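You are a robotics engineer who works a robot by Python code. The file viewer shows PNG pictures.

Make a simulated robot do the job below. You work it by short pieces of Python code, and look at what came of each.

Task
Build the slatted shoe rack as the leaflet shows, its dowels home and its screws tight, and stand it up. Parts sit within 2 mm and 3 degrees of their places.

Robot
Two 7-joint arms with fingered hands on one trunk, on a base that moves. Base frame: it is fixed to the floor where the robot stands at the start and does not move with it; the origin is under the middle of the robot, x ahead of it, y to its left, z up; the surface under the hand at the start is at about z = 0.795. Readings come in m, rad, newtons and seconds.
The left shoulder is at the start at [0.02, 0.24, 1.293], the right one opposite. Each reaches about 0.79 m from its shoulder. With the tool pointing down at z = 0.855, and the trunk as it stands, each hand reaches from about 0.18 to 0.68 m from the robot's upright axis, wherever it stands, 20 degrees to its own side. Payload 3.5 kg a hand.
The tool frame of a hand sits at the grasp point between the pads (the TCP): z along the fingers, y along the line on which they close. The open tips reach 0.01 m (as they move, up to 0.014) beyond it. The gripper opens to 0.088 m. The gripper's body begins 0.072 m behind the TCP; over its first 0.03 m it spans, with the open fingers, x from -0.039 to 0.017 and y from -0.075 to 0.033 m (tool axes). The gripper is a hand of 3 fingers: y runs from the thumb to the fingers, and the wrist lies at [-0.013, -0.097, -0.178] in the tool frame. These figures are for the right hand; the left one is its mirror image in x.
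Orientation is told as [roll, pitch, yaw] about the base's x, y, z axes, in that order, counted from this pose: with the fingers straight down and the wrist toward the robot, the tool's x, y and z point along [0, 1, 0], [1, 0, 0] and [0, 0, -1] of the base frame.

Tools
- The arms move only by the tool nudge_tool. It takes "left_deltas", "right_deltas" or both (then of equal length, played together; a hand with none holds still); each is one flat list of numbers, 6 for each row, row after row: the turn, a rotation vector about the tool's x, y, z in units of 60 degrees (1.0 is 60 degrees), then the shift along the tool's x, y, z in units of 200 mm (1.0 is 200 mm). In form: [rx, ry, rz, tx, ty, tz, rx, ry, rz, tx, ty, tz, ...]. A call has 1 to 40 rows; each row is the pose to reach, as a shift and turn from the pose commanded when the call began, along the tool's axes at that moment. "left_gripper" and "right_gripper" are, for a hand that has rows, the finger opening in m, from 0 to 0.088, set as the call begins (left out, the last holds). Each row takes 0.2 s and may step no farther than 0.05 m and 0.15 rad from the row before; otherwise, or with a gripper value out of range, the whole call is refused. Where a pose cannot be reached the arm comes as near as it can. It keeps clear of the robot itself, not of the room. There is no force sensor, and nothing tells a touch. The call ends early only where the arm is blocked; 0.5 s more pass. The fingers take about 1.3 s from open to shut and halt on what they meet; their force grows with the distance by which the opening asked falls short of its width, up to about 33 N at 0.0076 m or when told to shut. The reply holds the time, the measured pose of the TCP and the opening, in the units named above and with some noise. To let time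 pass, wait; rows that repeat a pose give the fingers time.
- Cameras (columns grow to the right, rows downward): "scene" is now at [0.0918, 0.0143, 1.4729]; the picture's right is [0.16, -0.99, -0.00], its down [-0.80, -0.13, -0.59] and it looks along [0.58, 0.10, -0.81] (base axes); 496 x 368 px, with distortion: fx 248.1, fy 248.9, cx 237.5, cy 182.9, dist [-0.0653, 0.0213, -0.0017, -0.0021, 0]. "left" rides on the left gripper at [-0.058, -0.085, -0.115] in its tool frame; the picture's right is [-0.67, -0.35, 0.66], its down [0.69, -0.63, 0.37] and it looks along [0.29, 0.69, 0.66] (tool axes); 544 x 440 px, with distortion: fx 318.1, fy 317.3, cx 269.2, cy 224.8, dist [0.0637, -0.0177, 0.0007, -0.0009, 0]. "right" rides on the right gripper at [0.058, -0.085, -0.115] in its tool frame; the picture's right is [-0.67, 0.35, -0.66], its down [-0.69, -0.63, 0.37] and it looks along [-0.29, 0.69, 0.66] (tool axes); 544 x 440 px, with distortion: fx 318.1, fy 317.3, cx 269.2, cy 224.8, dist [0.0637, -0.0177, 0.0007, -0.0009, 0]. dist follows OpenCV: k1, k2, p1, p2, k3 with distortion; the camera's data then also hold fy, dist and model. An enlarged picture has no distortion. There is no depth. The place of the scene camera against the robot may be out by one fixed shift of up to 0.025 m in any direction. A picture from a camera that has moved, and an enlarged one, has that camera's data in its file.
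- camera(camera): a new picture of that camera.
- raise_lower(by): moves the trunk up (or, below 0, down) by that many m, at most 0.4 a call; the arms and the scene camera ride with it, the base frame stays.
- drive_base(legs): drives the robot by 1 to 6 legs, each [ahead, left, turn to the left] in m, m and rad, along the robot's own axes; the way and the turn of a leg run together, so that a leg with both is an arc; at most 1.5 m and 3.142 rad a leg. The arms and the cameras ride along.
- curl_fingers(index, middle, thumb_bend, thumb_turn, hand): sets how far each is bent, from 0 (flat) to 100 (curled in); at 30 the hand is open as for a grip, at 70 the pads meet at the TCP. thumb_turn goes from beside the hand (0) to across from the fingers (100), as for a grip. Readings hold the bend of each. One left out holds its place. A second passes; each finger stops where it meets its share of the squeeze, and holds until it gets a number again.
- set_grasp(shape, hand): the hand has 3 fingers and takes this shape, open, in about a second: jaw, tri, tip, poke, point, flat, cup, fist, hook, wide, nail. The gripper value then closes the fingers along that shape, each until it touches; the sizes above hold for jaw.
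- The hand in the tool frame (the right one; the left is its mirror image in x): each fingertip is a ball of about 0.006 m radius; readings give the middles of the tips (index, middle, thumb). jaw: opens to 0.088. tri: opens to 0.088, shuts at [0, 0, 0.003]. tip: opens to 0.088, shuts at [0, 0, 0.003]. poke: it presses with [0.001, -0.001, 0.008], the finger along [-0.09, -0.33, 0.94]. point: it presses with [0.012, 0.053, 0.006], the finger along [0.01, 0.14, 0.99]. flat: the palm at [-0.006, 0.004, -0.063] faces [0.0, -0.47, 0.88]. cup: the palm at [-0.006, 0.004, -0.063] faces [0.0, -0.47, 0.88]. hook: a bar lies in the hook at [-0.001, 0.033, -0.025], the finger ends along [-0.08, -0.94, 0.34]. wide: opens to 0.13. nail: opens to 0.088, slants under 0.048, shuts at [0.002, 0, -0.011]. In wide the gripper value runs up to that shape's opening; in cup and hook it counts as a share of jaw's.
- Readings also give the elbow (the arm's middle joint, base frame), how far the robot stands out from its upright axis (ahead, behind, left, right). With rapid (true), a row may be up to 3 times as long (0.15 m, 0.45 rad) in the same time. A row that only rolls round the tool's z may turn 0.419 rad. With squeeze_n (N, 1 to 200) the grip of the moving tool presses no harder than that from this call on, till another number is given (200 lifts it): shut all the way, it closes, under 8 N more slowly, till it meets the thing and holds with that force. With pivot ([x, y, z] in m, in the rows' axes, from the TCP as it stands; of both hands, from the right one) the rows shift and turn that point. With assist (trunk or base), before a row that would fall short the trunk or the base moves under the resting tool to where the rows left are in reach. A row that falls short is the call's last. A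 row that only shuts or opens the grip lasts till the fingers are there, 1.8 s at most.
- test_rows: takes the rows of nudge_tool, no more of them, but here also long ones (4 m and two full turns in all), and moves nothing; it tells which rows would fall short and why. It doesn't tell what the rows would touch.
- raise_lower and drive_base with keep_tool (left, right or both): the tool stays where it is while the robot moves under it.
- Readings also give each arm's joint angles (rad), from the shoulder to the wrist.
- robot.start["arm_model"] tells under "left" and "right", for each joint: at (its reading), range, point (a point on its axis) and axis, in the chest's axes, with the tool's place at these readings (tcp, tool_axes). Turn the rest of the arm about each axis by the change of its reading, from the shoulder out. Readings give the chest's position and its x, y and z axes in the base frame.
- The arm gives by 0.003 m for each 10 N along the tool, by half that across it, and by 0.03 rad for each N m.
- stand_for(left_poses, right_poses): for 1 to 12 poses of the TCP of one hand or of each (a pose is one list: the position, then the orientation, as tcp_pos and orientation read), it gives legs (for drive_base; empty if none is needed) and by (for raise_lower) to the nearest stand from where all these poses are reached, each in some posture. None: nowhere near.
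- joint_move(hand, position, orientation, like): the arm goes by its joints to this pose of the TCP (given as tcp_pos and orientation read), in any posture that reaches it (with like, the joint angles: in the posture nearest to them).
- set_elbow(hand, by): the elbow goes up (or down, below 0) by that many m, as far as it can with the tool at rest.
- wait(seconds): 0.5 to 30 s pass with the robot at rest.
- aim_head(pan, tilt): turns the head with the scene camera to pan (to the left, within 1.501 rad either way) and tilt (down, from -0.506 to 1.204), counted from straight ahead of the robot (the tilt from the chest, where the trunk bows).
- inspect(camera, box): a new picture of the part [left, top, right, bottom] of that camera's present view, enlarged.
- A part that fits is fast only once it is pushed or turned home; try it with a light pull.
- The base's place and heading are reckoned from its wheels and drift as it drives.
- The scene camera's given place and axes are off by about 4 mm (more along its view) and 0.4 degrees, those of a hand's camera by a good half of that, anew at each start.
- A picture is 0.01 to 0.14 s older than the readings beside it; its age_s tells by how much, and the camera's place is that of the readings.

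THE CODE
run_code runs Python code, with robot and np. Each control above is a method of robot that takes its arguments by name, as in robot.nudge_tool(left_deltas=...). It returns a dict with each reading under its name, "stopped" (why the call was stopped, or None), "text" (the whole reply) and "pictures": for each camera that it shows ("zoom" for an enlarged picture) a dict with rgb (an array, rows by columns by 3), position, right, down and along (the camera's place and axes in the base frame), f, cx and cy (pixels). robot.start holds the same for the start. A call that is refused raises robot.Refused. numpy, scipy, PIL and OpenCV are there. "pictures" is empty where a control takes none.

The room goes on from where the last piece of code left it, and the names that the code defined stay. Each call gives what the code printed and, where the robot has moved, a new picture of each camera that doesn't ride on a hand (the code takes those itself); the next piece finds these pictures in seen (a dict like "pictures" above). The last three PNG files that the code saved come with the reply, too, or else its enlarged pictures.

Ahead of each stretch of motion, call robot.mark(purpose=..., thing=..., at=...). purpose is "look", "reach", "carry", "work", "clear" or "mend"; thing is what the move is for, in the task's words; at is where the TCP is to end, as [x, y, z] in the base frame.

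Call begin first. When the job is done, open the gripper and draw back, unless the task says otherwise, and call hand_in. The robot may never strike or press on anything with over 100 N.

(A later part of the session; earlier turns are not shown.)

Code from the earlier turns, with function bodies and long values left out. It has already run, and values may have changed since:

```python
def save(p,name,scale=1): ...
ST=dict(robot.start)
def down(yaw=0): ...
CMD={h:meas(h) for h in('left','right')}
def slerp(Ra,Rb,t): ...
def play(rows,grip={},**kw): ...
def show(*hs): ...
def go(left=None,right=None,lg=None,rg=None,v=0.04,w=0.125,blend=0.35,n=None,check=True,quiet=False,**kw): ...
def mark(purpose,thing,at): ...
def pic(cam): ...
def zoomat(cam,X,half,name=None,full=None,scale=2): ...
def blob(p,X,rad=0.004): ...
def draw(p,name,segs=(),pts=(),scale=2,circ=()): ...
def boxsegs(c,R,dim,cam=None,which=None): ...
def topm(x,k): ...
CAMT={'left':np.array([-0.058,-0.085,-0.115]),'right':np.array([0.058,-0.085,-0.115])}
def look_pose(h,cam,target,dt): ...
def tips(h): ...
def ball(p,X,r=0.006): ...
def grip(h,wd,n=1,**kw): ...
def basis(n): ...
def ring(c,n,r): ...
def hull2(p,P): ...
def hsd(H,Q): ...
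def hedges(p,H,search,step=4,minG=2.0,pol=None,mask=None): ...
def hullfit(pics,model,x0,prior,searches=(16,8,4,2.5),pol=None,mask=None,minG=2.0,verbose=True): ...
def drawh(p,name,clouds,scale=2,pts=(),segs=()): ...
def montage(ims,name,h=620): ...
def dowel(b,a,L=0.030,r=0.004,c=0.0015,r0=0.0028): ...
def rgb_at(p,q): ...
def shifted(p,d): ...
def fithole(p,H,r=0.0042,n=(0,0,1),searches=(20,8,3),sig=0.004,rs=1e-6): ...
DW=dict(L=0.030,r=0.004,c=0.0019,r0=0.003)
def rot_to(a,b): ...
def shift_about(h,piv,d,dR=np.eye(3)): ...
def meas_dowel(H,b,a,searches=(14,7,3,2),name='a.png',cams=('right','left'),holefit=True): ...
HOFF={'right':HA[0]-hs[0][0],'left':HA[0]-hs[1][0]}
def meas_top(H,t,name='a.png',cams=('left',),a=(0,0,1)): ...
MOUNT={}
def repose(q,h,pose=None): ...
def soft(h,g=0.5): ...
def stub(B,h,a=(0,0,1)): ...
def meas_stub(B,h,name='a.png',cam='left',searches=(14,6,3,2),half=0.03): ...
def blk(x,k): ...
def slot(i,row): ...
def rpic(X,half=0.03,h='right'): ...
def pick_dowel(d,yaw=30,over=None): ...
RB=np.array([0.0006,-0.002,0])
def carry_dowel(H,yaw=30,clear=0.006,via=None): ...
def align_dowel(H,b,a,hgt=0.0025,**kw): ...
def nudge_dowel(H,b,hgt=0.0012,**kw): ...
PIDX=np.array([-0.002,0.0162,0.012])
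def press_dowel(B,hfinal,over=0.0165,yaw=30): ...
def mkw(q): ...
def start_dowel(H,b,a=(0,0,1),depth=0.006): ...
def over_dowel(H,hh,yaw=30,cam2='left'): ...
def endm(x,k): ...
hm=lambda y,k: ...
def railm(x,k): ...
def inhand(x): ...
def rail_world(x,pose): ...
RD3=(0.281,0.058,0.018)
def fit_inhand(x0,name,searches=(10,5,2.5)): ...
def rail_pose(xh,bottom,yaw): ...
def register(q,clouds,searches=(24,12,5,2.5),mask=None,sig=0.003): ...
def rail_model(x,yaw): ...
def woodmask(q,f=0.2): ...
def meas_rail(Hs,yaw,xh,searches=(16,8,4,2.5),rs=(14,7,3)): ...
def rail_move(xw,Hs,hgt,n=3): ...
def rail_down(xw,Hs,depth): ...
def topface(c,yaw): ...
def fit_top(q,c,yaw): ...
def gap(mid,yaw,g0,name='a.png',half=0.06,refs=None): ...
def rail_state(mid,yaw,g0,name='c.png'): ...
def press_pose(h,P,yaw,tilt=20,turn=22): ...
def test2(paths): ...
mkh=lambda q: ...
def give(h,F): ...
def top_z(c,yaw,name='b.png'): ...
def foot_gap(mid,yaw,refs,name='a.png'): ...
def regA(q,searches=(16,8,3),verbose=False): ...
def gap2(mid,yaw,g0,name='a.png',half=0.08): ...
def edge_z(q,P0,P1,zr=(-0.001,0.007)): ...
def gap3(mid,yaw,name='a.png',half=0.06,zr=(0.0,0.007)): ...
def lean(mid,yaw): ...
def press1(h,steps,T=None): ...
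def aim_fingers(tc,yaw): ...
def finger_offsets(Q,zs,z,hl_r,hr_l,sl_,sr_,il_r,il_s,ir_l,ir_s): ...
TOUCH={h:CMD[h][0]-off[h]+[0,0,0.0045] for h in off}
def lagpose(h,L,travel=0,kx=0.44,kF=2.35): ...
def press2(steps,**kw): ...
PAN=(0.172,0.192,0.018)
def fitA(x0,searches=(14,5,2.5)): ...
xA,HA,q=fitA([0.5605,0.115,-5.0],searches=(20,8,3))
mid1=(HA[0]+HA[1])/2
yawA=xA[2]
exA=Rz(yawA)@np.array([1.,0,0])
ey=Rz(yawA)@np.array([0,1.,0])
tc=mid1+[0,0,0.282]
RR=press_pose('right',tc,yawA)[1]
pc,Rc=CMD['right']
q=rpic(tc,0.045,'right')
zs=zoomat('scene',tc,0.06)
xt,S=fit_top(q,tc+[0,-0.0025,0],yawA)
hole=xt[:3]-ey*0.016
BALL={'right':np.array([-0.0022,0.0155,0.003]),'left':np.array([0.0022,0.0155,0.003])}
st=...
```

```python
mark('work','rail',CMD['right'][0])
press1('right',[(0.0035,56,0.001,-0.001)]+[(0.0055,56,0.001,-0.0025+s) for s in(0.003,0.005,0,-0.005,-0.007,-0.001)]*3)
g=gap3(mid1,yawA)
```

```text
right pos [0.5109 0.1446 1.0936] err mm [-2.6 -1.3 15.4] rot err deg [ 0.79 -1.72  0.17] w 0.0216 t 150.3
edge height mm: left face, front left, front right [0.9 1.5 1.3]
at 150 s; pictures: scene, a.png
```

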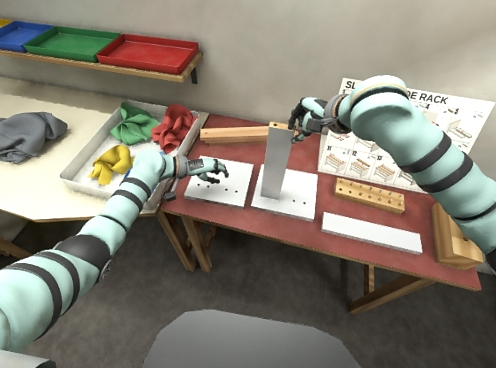

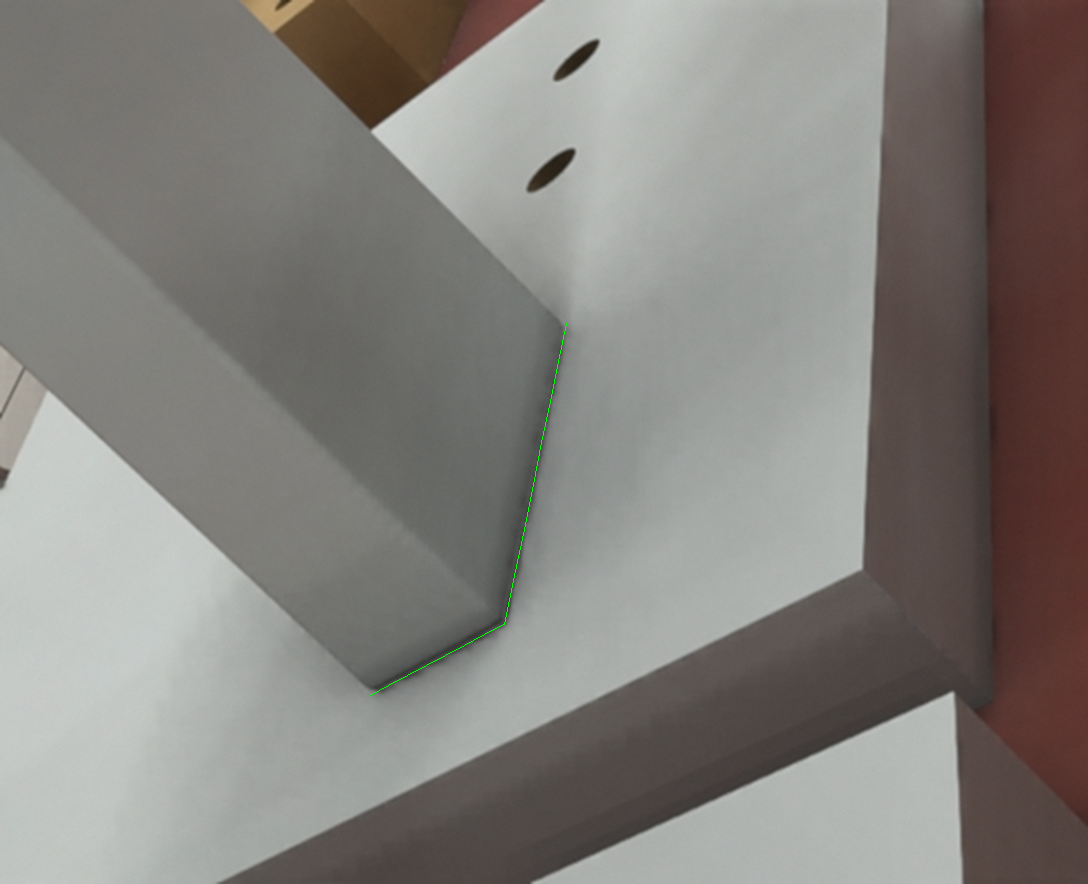

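```python
press1('right',[(0.0075,56,0.001,-0.0025+s) for s in(0.003,0.005,0,-0.005,-0.007,-0.001)]*3)
g=gap3(mid1,yawA)
zoomat('left',mid1+[-0.003,0.025,0.002],0.02,'b.png')
```

```text
right pos [0.5111 0.1452 1.0935] err mm [-2.4 -0.7 17.3] rot err deg [ 0.83 -2.06  0.17] w 0.0208 t 154.3
edge height mm: left face, front left, front right [0.9 1.5 1.4]
at 154 s; pictures: scene, a.png, b.png
```

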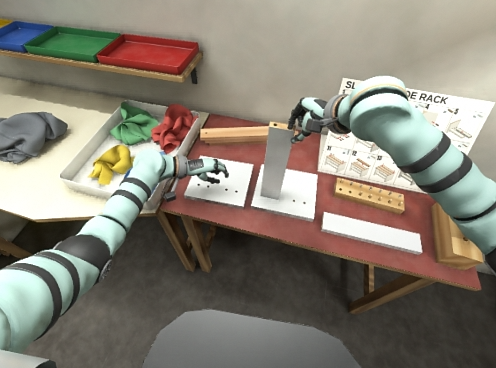

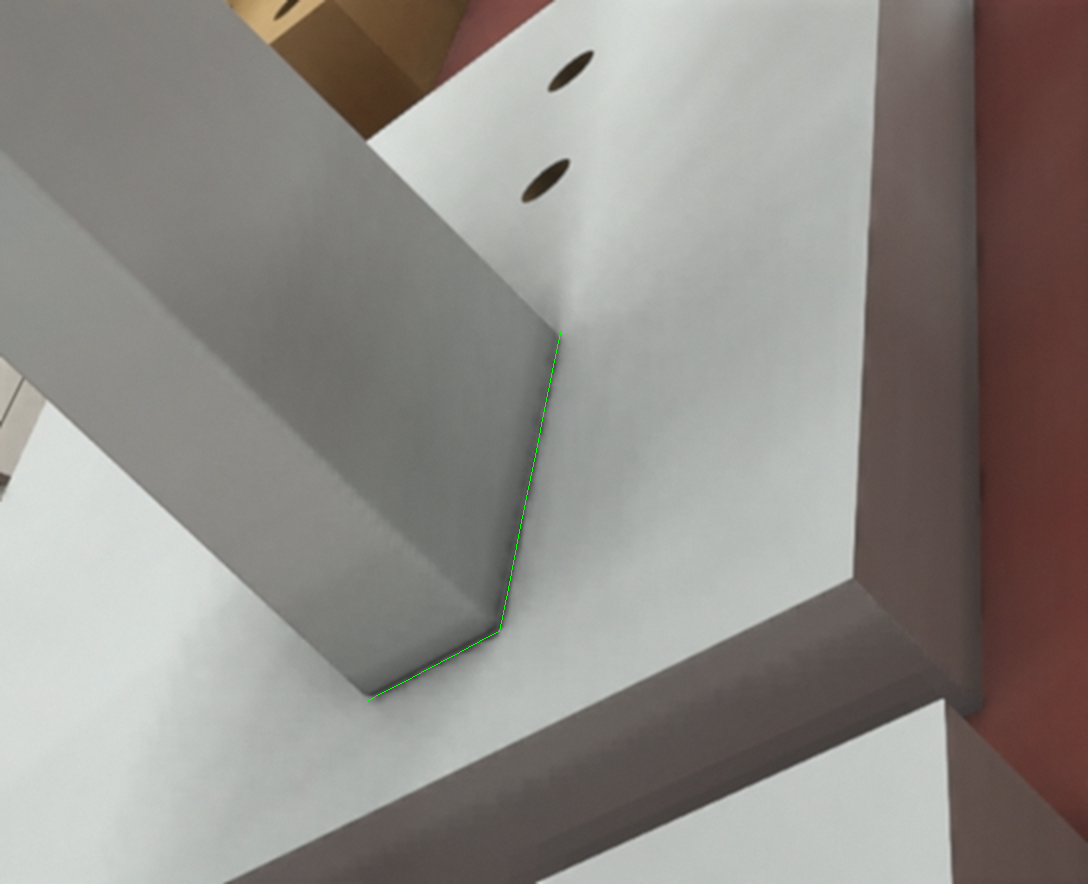

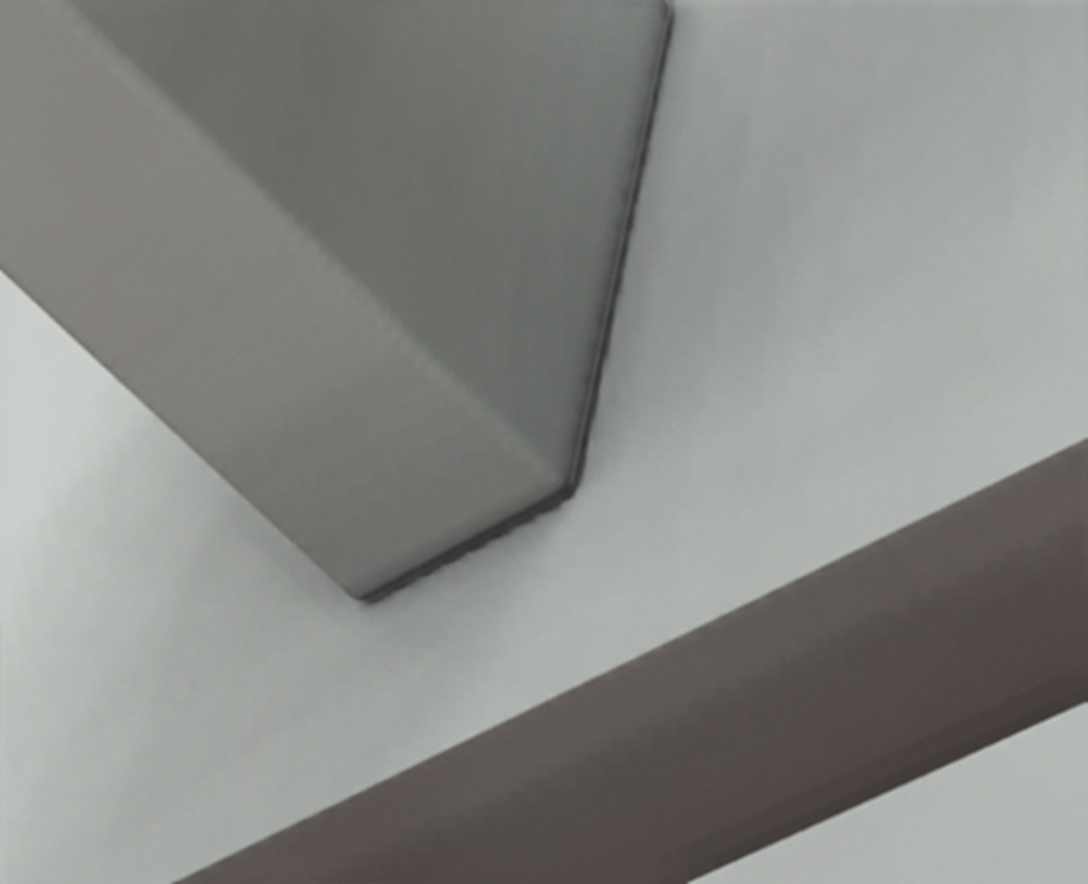

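```python
T=TOUCH['right']; R=CMD['right'][1]
mark('clear','rail',T+[0,0,0.02])
rows=[(T+[0,0,-d]+give('right',F)+exA*dx+ey*dy,R) for d,F,dx,dy in[(0.006,45,0.001,-0.0025),(0.005,30,0,-0.002),(0.004,15,-0.001,-0.002),(0.003,0,-0.0015,-0.002),(-0.003,0,-0.0015,-0.002),(-0.012,0,-0.0015,-0.002),(-0.022,0,-0.0015,-0.004)]]
play({'right':rows}); show('right')
d=slot(2,0); Rg=down(30); g=np.r_[d[:2],0.8330]-Rg@np.array([-0.0007,-0.0005,0])
mark('reach','dowel',g)
go(right=[(np.array([0.52,0.07,1.125]),slerp(R,Rg,0.2)),(g+[0,0.0,0.12],Rg),(g+[0,0,0.022],Rg)],blend=0.45)
soft('right',0.3)
q=rpic(d+[0,0,-0.004],0.035)
B=np.r_[d[:2],0.822]
drawh(q,'a.png',[stub(B,0.0142)],scale=1.5)
xA2,HA2,_=fitA(xA); print(xA,xA2)
```

```text
right pos [0.5091 0.1427 1.1211] err mm [-1.7 -0.2 -0.4] rot err deg [-0.01  0.02  0.02] w 0.0232 t 156.0
right pos [ 0.576  -0.1126  0.8531] err mm [ 0.2 -1.5 -1.9] rot err deg [-0.16  0.04 -0.21] w 0.0232 t 159.6
0/0:n24 -0.2 0/1:n24 +0.2 0/2:n24 +0.1 0/3:n14 -0.3
[ 0.5617  0.118  -4.5863] [ 0.5621  0.1182 -4.5871]
at 160 s; pictures: scene, a.png, b.png
```

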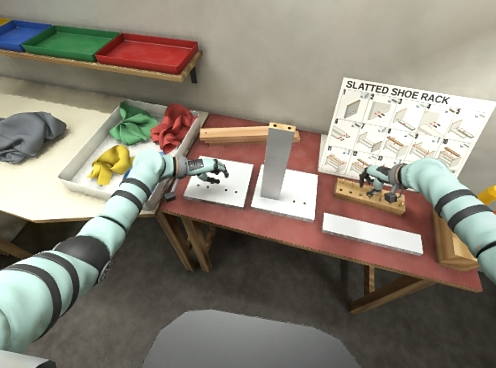

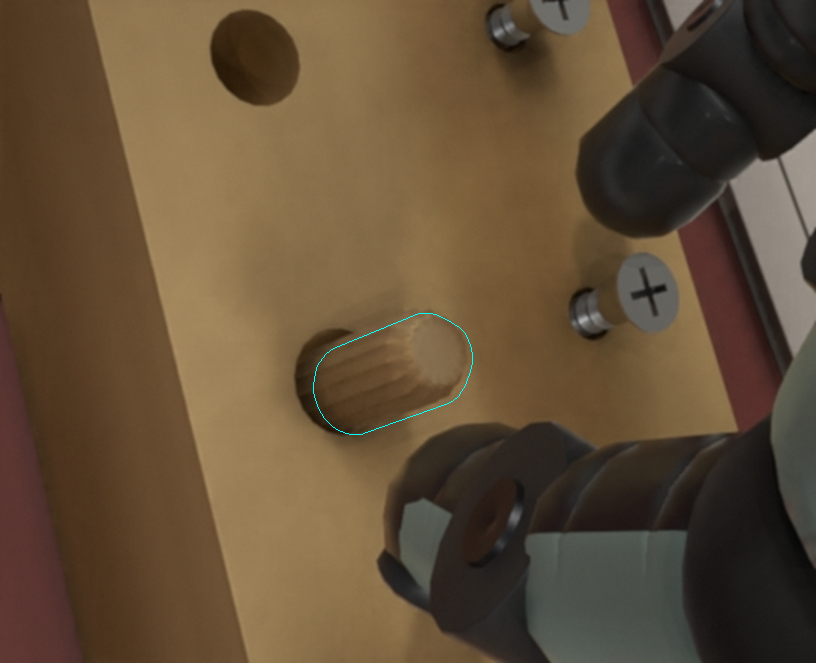

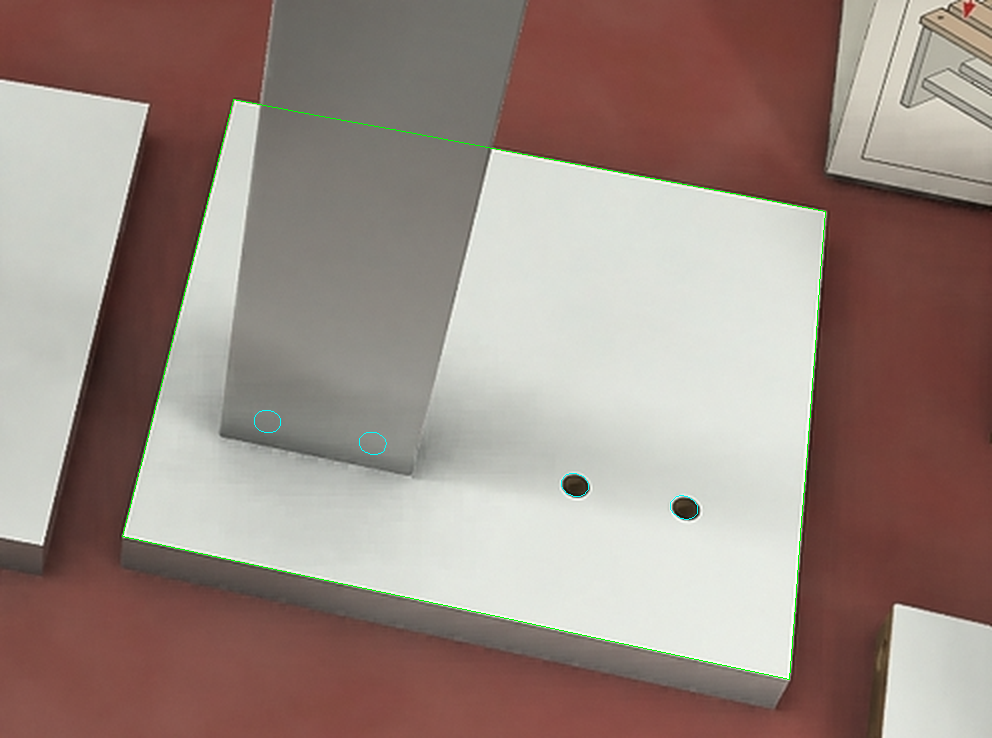

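```python
xA,HA=xA2,HA2
g,Rg=pick_dowel(d+[-0.0003,0.0002,0],30)
b=carry_dowel(HA[2],yaw=12)
HOFF['right']=np.zeros(3)
Z=[zoomat(c,HA[2]+[0,0,0.012],0.03) for c in('right','left')]
montage([drawh(q,None,[dowel(b,[0,0,1],**DW),ring(HA[2],[0,0,1],0.004)],scale=1.5) for q in Z],'a.png',h=660)
```

```text
right pos [ 0.5751 -0.1124  0.8335] err mm [-0.4 -1.5  0.5] rot err deg [-0.16  0.04 -0.21] w 0.0031 t 162.5
[[0.0012, 0.0081, 0.003], [-0.0066, -0.0037, -0.0438], [0.0, -0.0068, 0.0031]] [68.0, 97.0, 70.0, 100.0]
right pos [0.5237 0.0869 0.8458] err mm [-1.  -2.2  1.5] rot err deg [-0.08  0.1   0.03] w 0.0 t 166.6
at 167 s; pictures: scene, b.png, a.png
```

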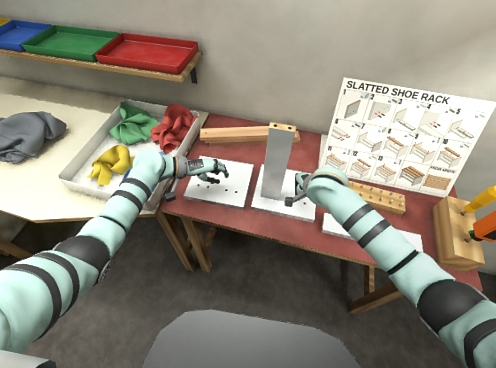

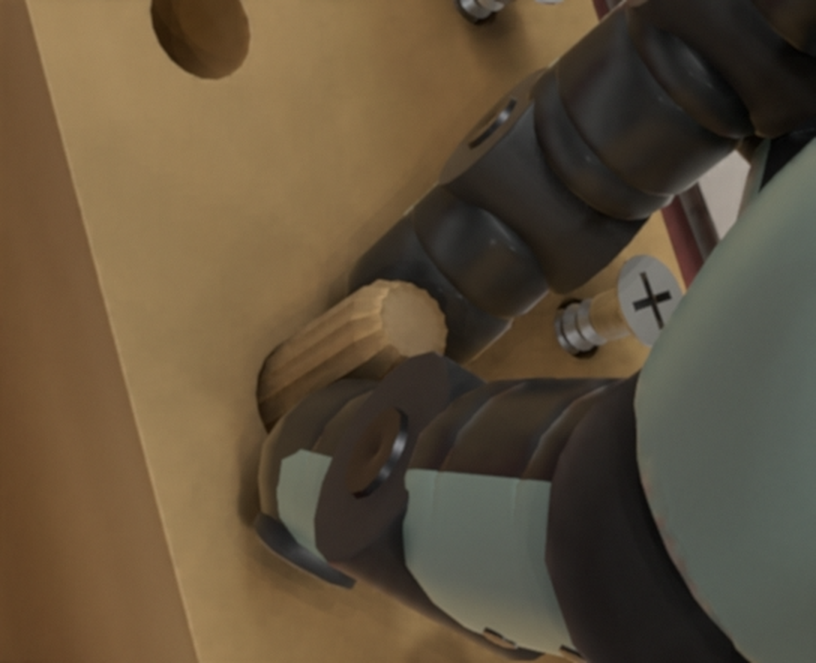

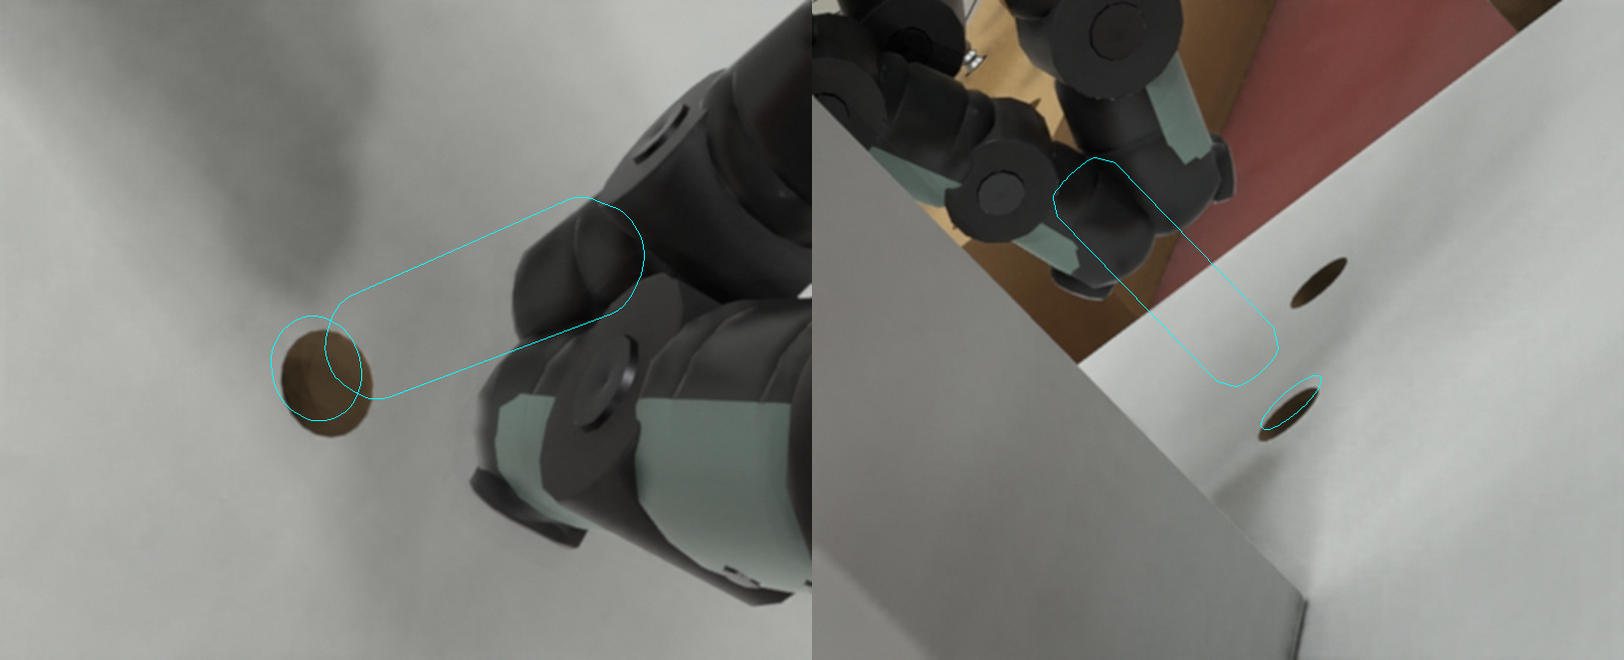

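```python
q=zoomat('scene',slot(3,0),0.13); drawh(q,'a.png',[stub(np.r_[slot(i,0)[:2],0.822],0.0142) for i in range(2,7)]+[stub(np.r_[slot(0,1)[:2],0.822],0.0142)])
save(pic('right'),'b.png',1.5); save(pic('left'),'c.png',1.5)
print(ST['text'])
```

```text
clock: 166.6
left_tcp_pos: [0.5304, 0.3164, 0.8715]
left_orientation: [0.0, -0.562, -1.123]
left_grip_width: 0.0197
left_shape: tip
left_bend: [61.0, 93.0, 61.0, 100.0]
left_fingertips: [[0.0003, 0.0149, 0.0034], [0.0073, -0.0025, -0.0398], [-0.0006, -0.017, 0.0016]]
left_joint angles: [0.483, 0.304, -0.096, 0.96, 1.944, -1.25, -1.22]
left_elbow: [0.1839, 0.4802, 1.0483]
right_tcp_pos: [0.5237, 0.0869, 0.8458]
right_orientation: [-0.001, 0.002, 0.21]
right_grip_width: 0.0
right_shape: tip
right_bend: [70.0, 93.0, 70.0, 100.0]
right_fingertips: [[0.0018, 0.0005, 0.003], [-0.007, -0.0029, -0.0402], [-0.0016, -0.0067, 0.0034]]
right_joint angles: [0.576, 0.286, -0.705, 1.312, 0.534, -1.176, 0.944]
right_elbow: [0.2044, -0.1209, 1.0557]
right joints allow a turn about the tool's z of: [1.571, -1.396]
trunk travel left (down, up): [-0.367, 0.088]
robot x, y, heading: [0.0003, 0.1664, 0.005]
stands out: [0.562, 0.23, 0.375, 0.365]
chest position: [-0.0202, 0.1671, 1.2913]
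chest axes: [[0.9997, 0.003, -0.0244], [-0.003, 1.0, -0.0004], [0.0244, 0.0005, 0.9997]]
head pan, tilt: [0.161, 0.918]
at 170 s; pictures: a.png, b.png, c.png
```

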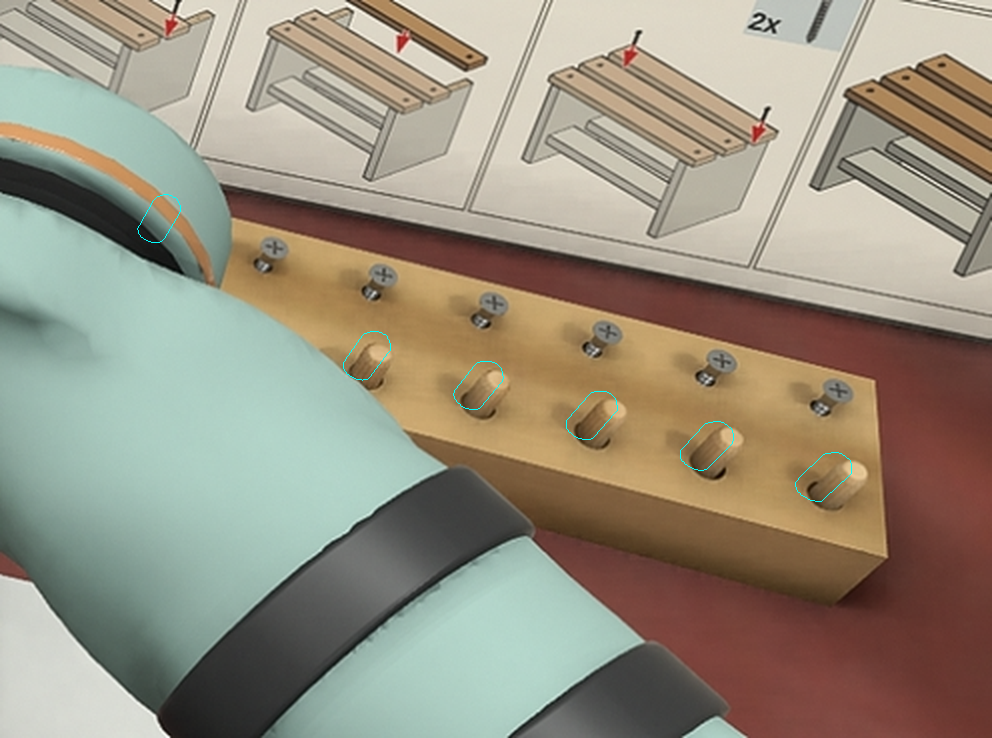

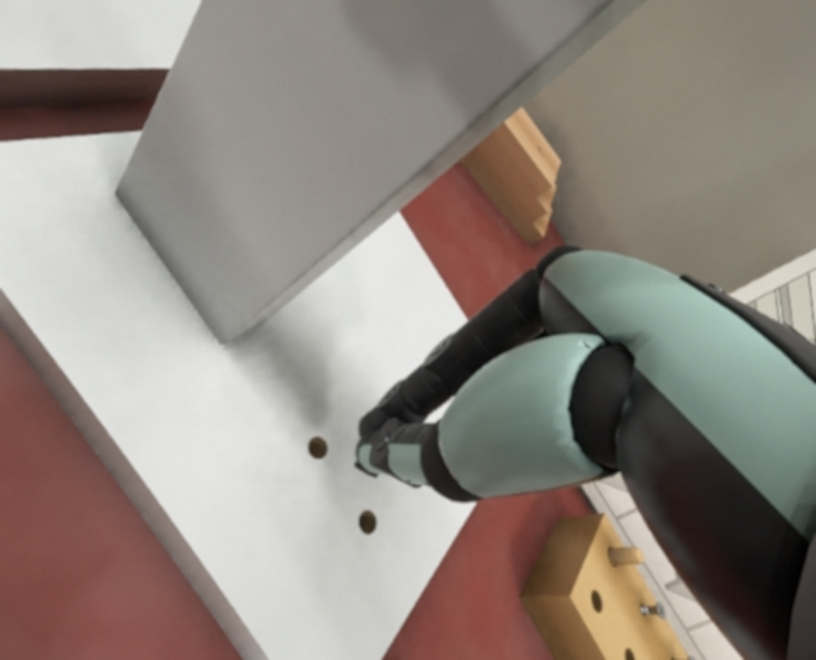

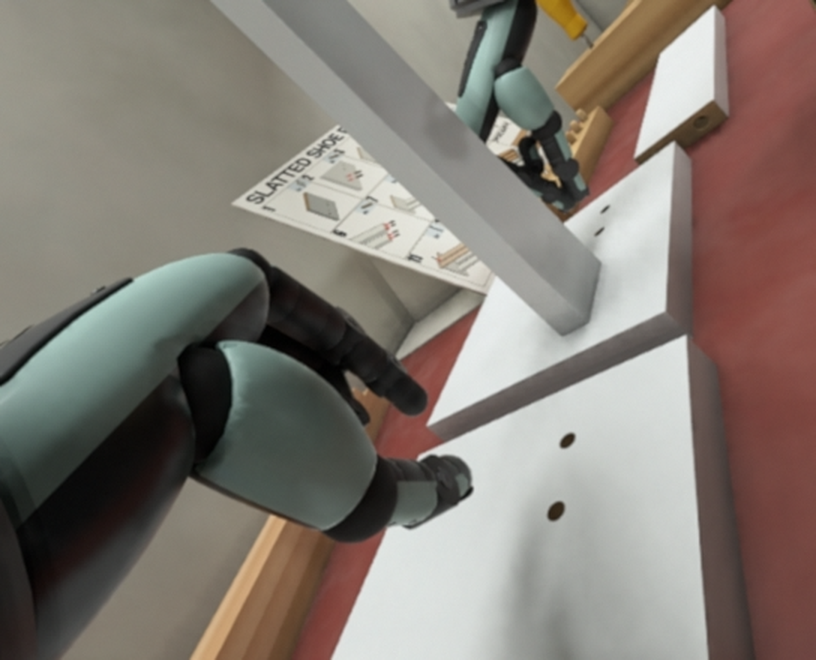

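```python
P=[];
for i in range(12):
    r=robot.camera(camera='right'); p=r['pictures']['right']; P.append(np.r_[p['position'],p['along']])
    if i==0: print(r.keys()); print(r['text'])
P=np.array(P); print(np.round(P,4)); print(P.std(0))
pc,Rc=CMD['right']; print(pc+Rc@MOUNT['right'][0],(Rc@MOUNT['right'][1])[:,2], MOUNT['right'][0])
```

```text
dict_keys(['stopped', 'text', 'taken', 'pictures'])
taken
[[ 0.4304  0.1265  0.9596  0.7382 -0.1346 -0.6611]
 [ 0.4304  0.1265  0.9596  0.7382 -0.1346 -0.6611]
 [ 0.4304  0.1265  0.9596  0.7382 -0.1346 -0.6611]
 [ 0.4304  0.1265  0.9596  0.7382 -0.1346 -0.6611]
 [ 0.4304  0.1265  0.9596  0.7382 -0.1346 -0.6611]
 [ 0.4304  0.1265  0.9596  0.7382 -0.1346 -0.6611]
 [ 0.4304  0.1265  0.9596  0.7382 -0.1346 -0.6611]
 [ 0.4304  0.1265  0.9596  0.7382 -0.1346 -0.6611]
 [ 0.4304  0.1265  0.9596  0.7382 -0.1346 -0.6611]
 [ 0.4304  0.1265  0.9596  0.7382 -0.1346 -0.6611]
 [ 0.4304  0.1265  0.9596  0.7382 -0.1346 -0.6611]
 [ 0.4304  0.1265  0.9596  0.7382 -0.1346 -0.6611]]
[0. 0. 0. 0. 0. 0.]
[0.4308 0.1274 0.9591] [ 0.7403 -0.1341 -0.6588] [ 0.0576 -0.0835 -0.1143]
at 171 s; pictures: none, as the robot has not moved
```

```python
def in_pinch(guess=(-0.0007,-0.0005),ztop=0.8362,name='a.png',searches=(20,10,5,2.5),hh=0.0142):
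    pc,Rc=CMD['right']; q=rpic(pc+[0,0,-0.004],0.03)
    t0=pc+Rc@np.array([guess[0],guess[1],0]); t0[2]=ztop
    def m(x,k):
        a=np.array([x[2],x[3],1.]); a/=np.linalg.norm(a); top=t0+[x[0],x[1],0]
        return [stub(top-a*hh,hh,a)]
    def mk(k,u,n):
        i=rgb_at(q,u-2.5*n); return i[0]-i[2]>0.22*i[0] and i[0]>60
    x=hullfit([q],m,[0,0,0,0],[.002,.002,.04,.04],searches=searches,mask=mk)
    top=t0+[x[0],x[1],0]; tl=Rc.T@(top-pc); print('dowel top in tool mm',np.round(tl*1000,2),'lean deg',np.round(np.degrees(x[2:]),1))
    drawh(q,name,m(x,0),scale=1.5); return top,tl
d=slot(2,0)+[-0.0003,0.0012,0]; Rg=down(30); g=np.r_[d[:2],0.8330]-Rg@np.array([-0.0007,-0.0005,0])
mark('mend','dowel',g)
pc,Rc=CMD['right']
go(right=[(pc+[0,-0.02,0.03],Rc),(g+[0,0,0.04],Rg),(g+[0,0,0.012],Rg)],rg=0.02,blend=0.45,quiet=True)
go(right=[(g,Rg)],v=0.008); soft('right',0.4)
top,tl=in_pinch()
```

```text
right pos [ 0.5751 -0.1105  0.8338] err mm [-0.4 -0.6  0.8] rot err deg [-0.06 -0.23  0.02] w 0.021 t 174.5
  inliers [[(58, 74)]]
dowel top in tool mm [ 0.34 -2.65 -2.88] lean deg [-6.   6.1]
at 174 s; pictures: scene, a.png
```

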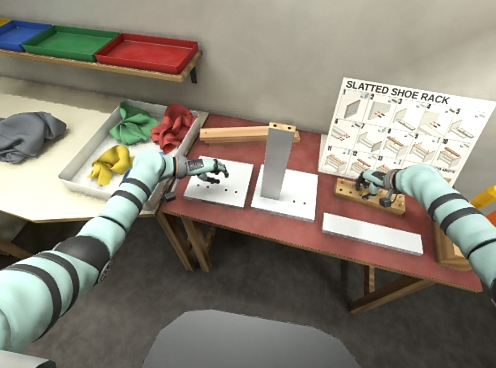

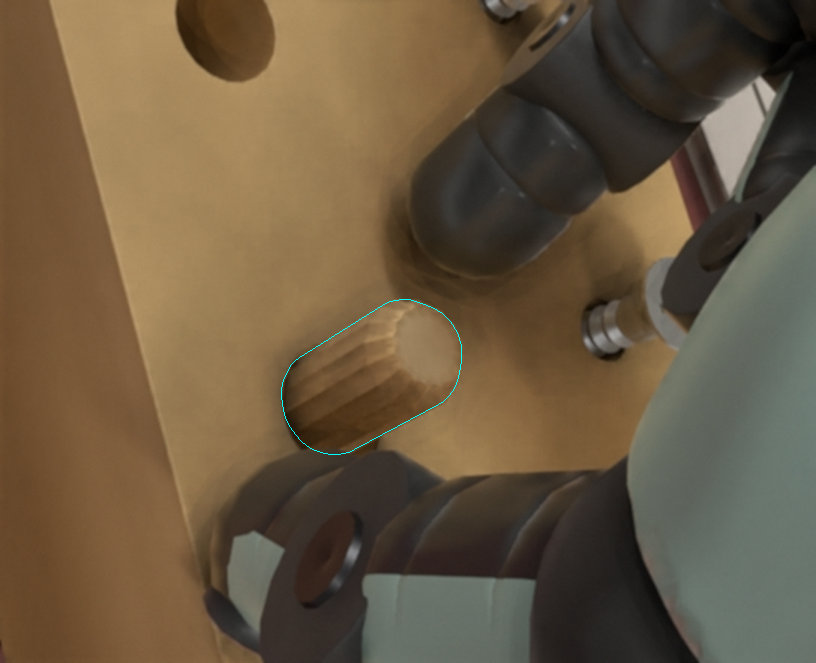

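```python
pc,Rc=CMD['right']
play({'right':[(pc+Rc@np.array([0.0003,-0.0015,0.0003]),Rc)]}); show('right')
top,tl=in_pinch(guess=(0,-0.001))
if abs(tl[0]-0.0)<0.0008:
    grip('right',0.0,n=2,squeeze_n=7)
    top,tl=in_pinch(guess=(0,-0.001),name='b.png')
```

```text
right pos [ 0.5741 -0.1107  0.8334] err mm [ 0.2 -0.1  0.4] rot err deg [-0.01 -0.19  0.01] w 0.021 t 175.0
  inliers [[(67, 77)]]
dowel top in tool mm [-1.13 -0.32 -3.18] lean deg [4. 4.]
at 175 s; pictures: scene, a.png
```

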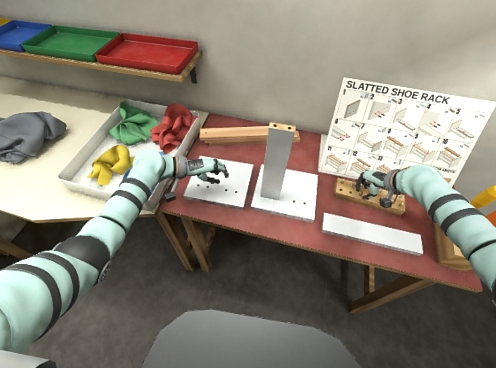

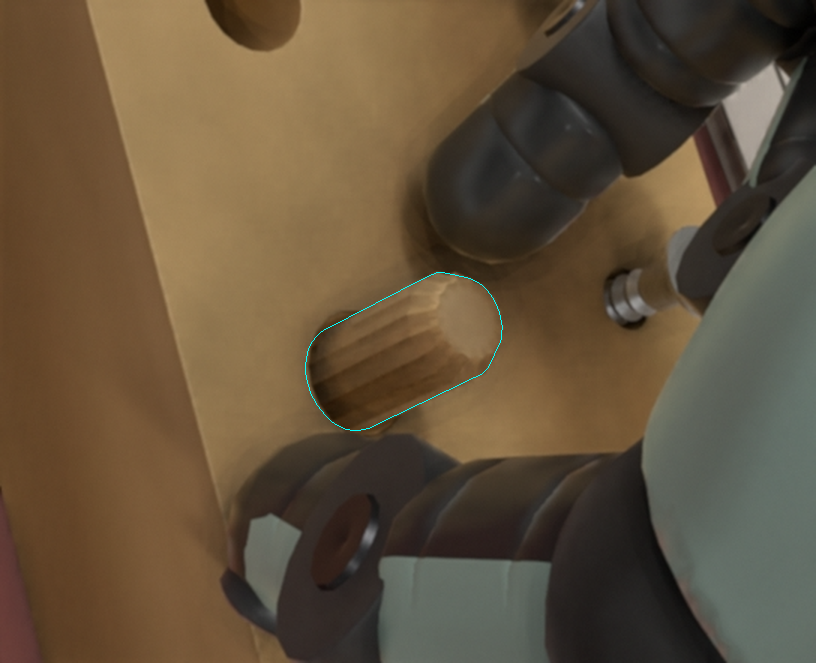

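```python
top,tl=in_pinch(guess=(-0.001,-0.0003))
if abs(tl[0]+0.0007)<0.001:
    grip('right',0.0,n=2,squeeze_n=7)
    top,tl=in_pinch(guess=(-0.001,-0.001),name='b.png')
```

```text
inliers [[(67, 78)]]
dowel top in tool mm [-1.12 -0.33 -3.18] lean deg [3.8 4. ]
right pos [ 0.5742 -0.1106  0.8333] err mm [0.3 0.  0.3] rot err deg [ 0.06 -0.08  0.01] w 0.005 t 176.5
[[0.0006, 0.0068, 0.0035], [-0.0079, -0.003, -0.0427], [-0.0007, -0.0081, 0.0028]] [69.0, 96.0, 67.0, 100.0]
  inliers [[(50, 53)]]
dowel top in tool mm [-2.08  0.05 -3.18] lean deg [7.7 2. ]
at 176 s; pictures: scene, a.png, b.png
```

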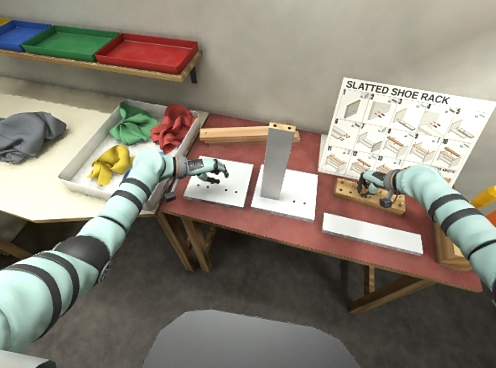

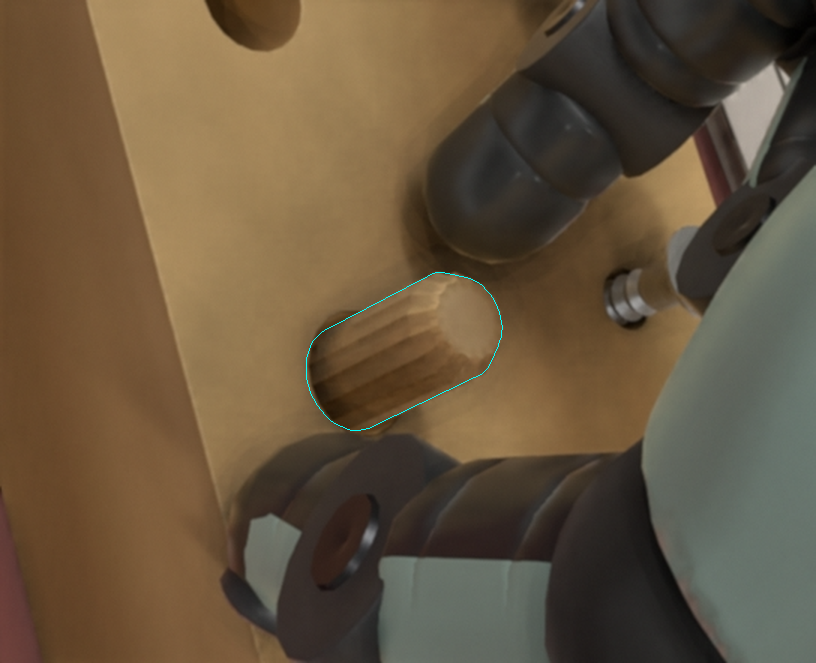

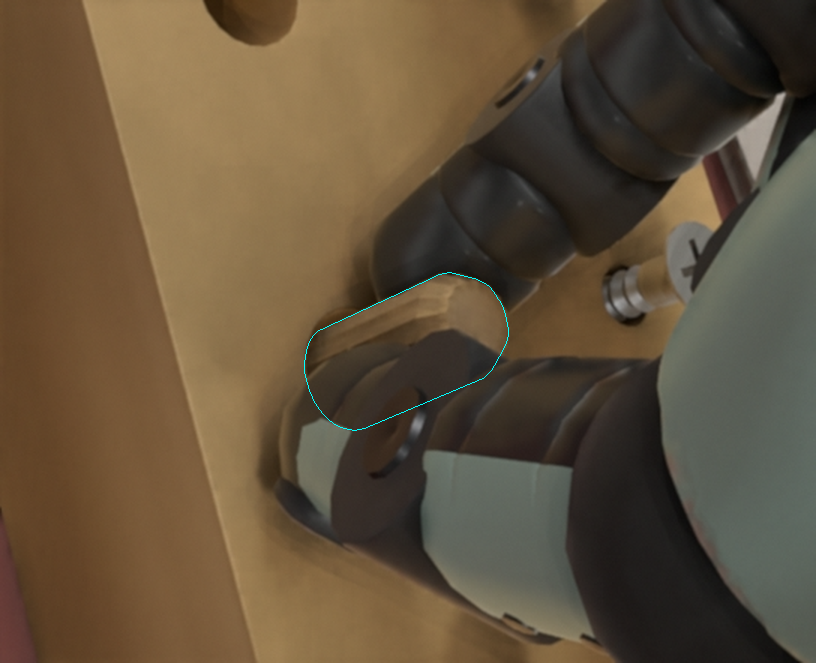

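```python
RB=np.array([0.0012,-0.0012,0])
b=carry_dowel(HA[2],yaw=12)
HOFF['right']=np.zeros(3); HOFF['left']=np.zeros(3)
if ST['right_grip_width']>0.003:
    b,a=meas_dowel(HA[2],b,[0,0,1],searches=(22,12,6,3,2))
```

```text
right pos [0.5255 0.0897 0.8455] err mm [ 0.2 -0.2  1.2] rot err deg [-0.26  0.12  0.09] w 0.0056 t 180.2
  inliers [[(33, 33)]]
  hole shift right [-1.2782 -0.503 ]
  inliers [[(29, 29)]]
  hole shift left [0.3637 2.3287]
  inliers [[(61, 81)], [(78, 101)]]
tip - hole mm [-2.73 -0.75  6.51] tilt deg [ 7.2 -3.5]
at 180 s; pictures: scene, a.png
```

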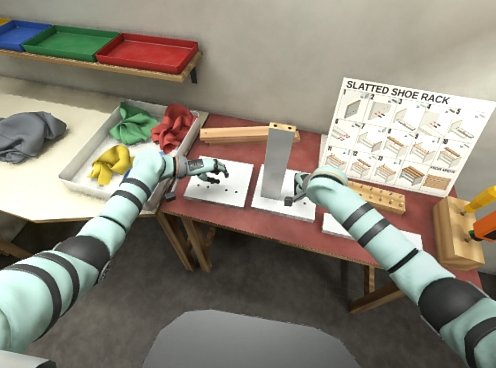

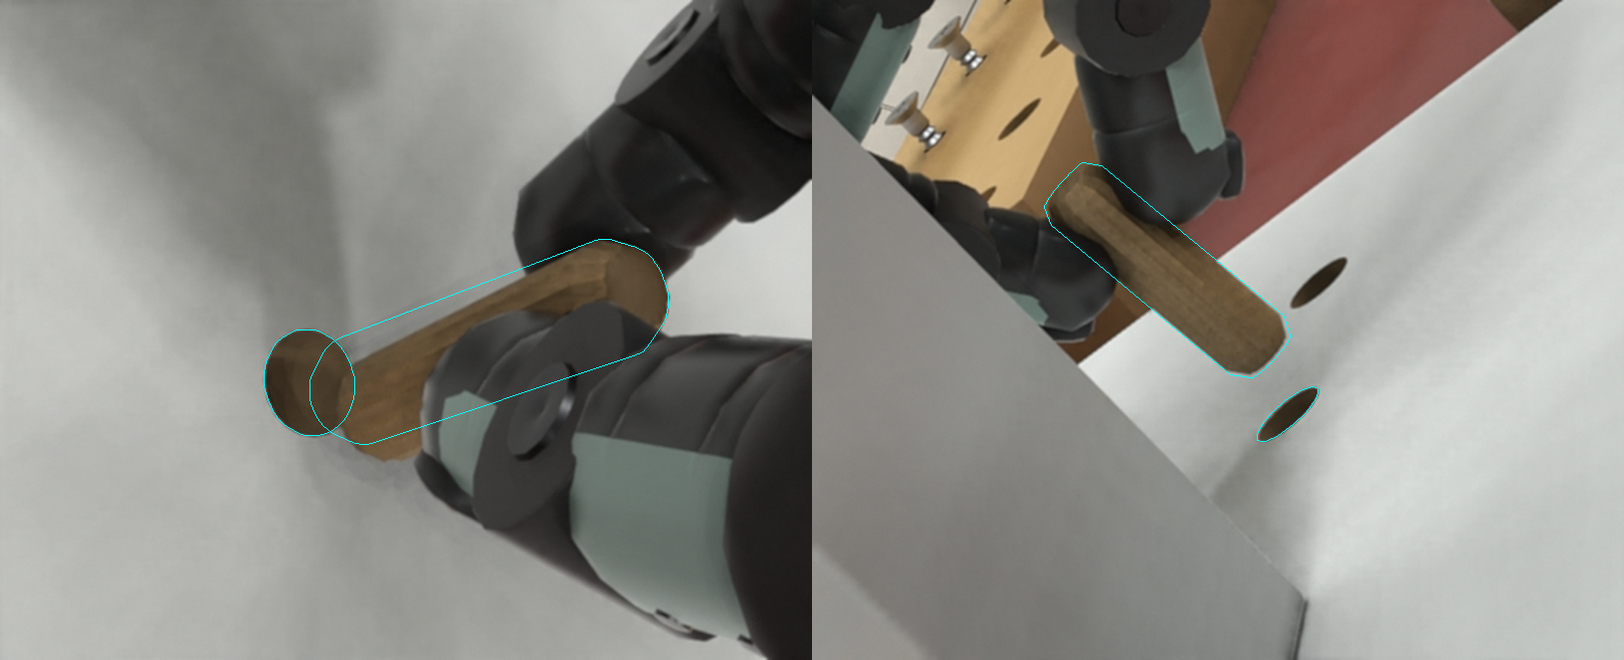

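```python
b,a=meas_dowel(HA[2],HA[2]+[-0.0028,-0.0038,0.006],[0.125,0.04,1],searches=(10,5,3,2))
```

```text
inliers [[(32, 32)]]
  hole shift right [-0.0006 -0.0041]
  inliers [[(28, 29)]]
  hole shift left [0.0023 0.0127]
  inliers [[(110, 120)], [(91, 99)]]
tip - hole mm [-1.76 -3.4   6.34] tilt deg [5.2 2.1]
at 180 s; pictures: a.png
```

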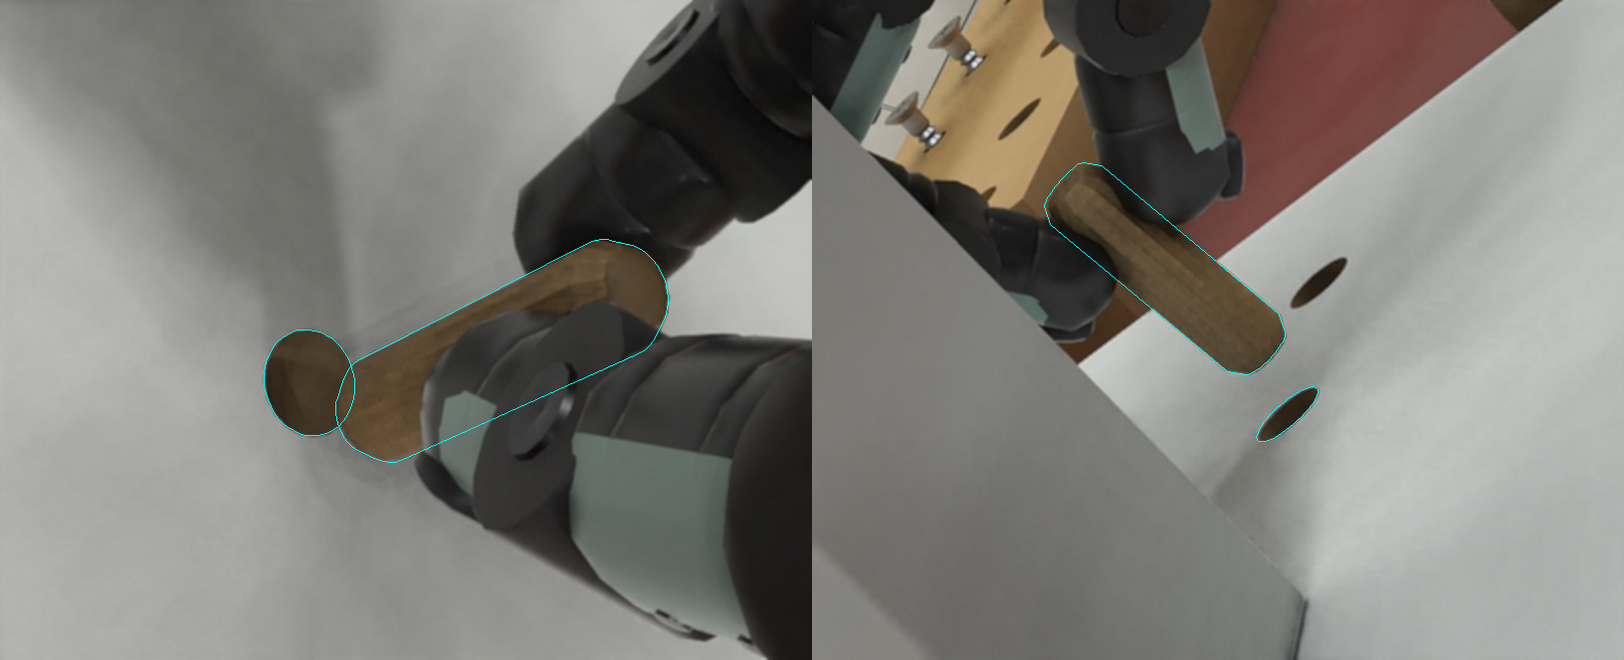

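```python
b,a=align_dowel(HA[2],b,a,hgt=0.0025,searches=(10,5,3,2))
```

```text
inliers [[(26, 26)]]
  hole shift right [-0.0416 -0.3236]
  inliers [[(22, 22)]]
  hole shift left [ 0.1017 -0.1824]
  inliers [[(103, 116)], [(95, 99)]]
tip - hole mm [0.37 0.53 2.32] tilt deg [-0.2 -0.2]
at 181 s; pictures: scene, a.png
```

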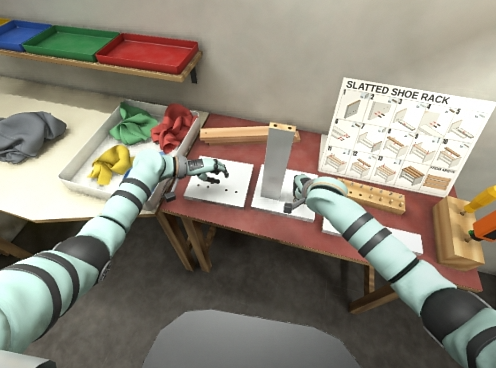

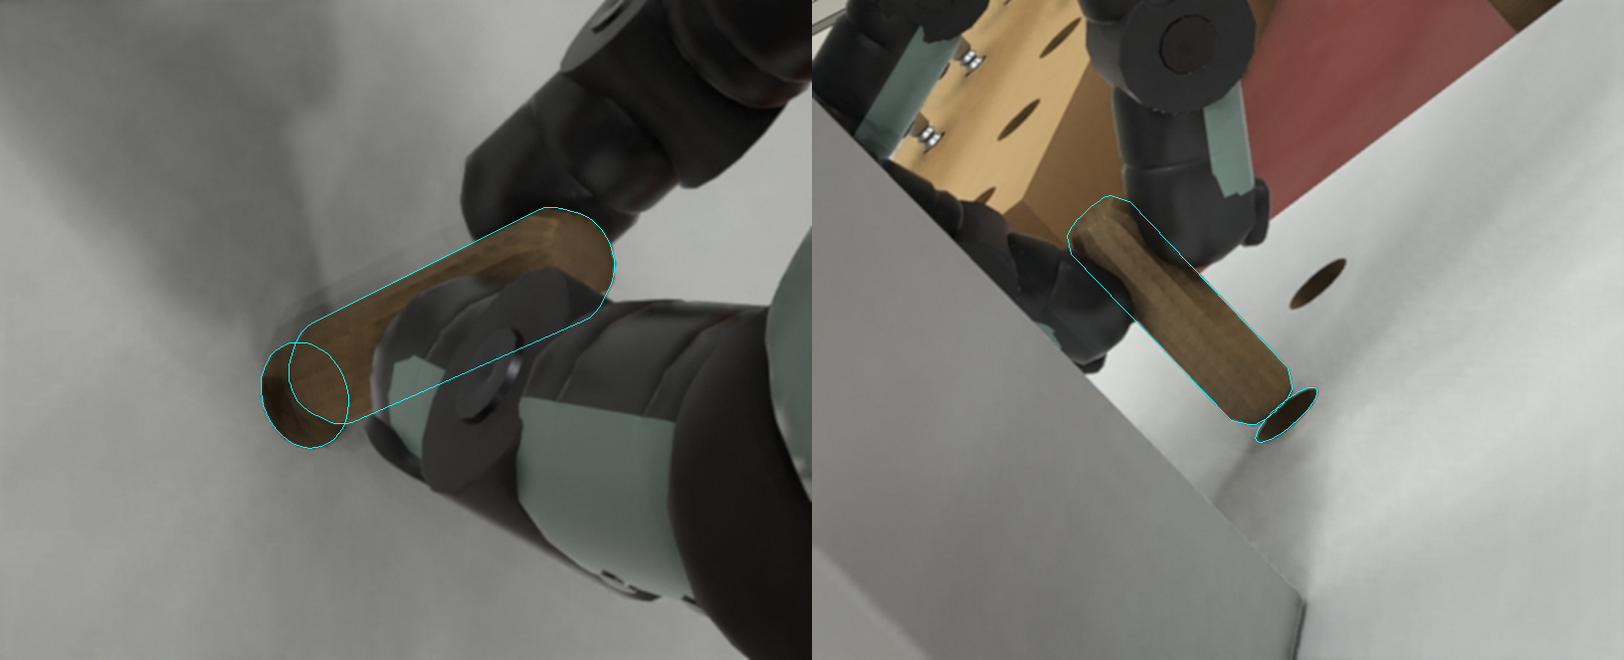

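```python
start_dowel(HA[2],b,a,depth=0.006)
B,hh=meas_stub(HA[2],0.0268)
```

```text
right pos [0.524  0.0911 0.8342] err mm [-0.3 -0.7  1.4] rot err deg [0.09 0.06 0.16] w 0.0064 t 182.4
  inliers [[(75, 75)]]
base [0.5235 0.0909 0.8115] stands out mm 26.44
at 182 s; pictures: scene, a.png
```

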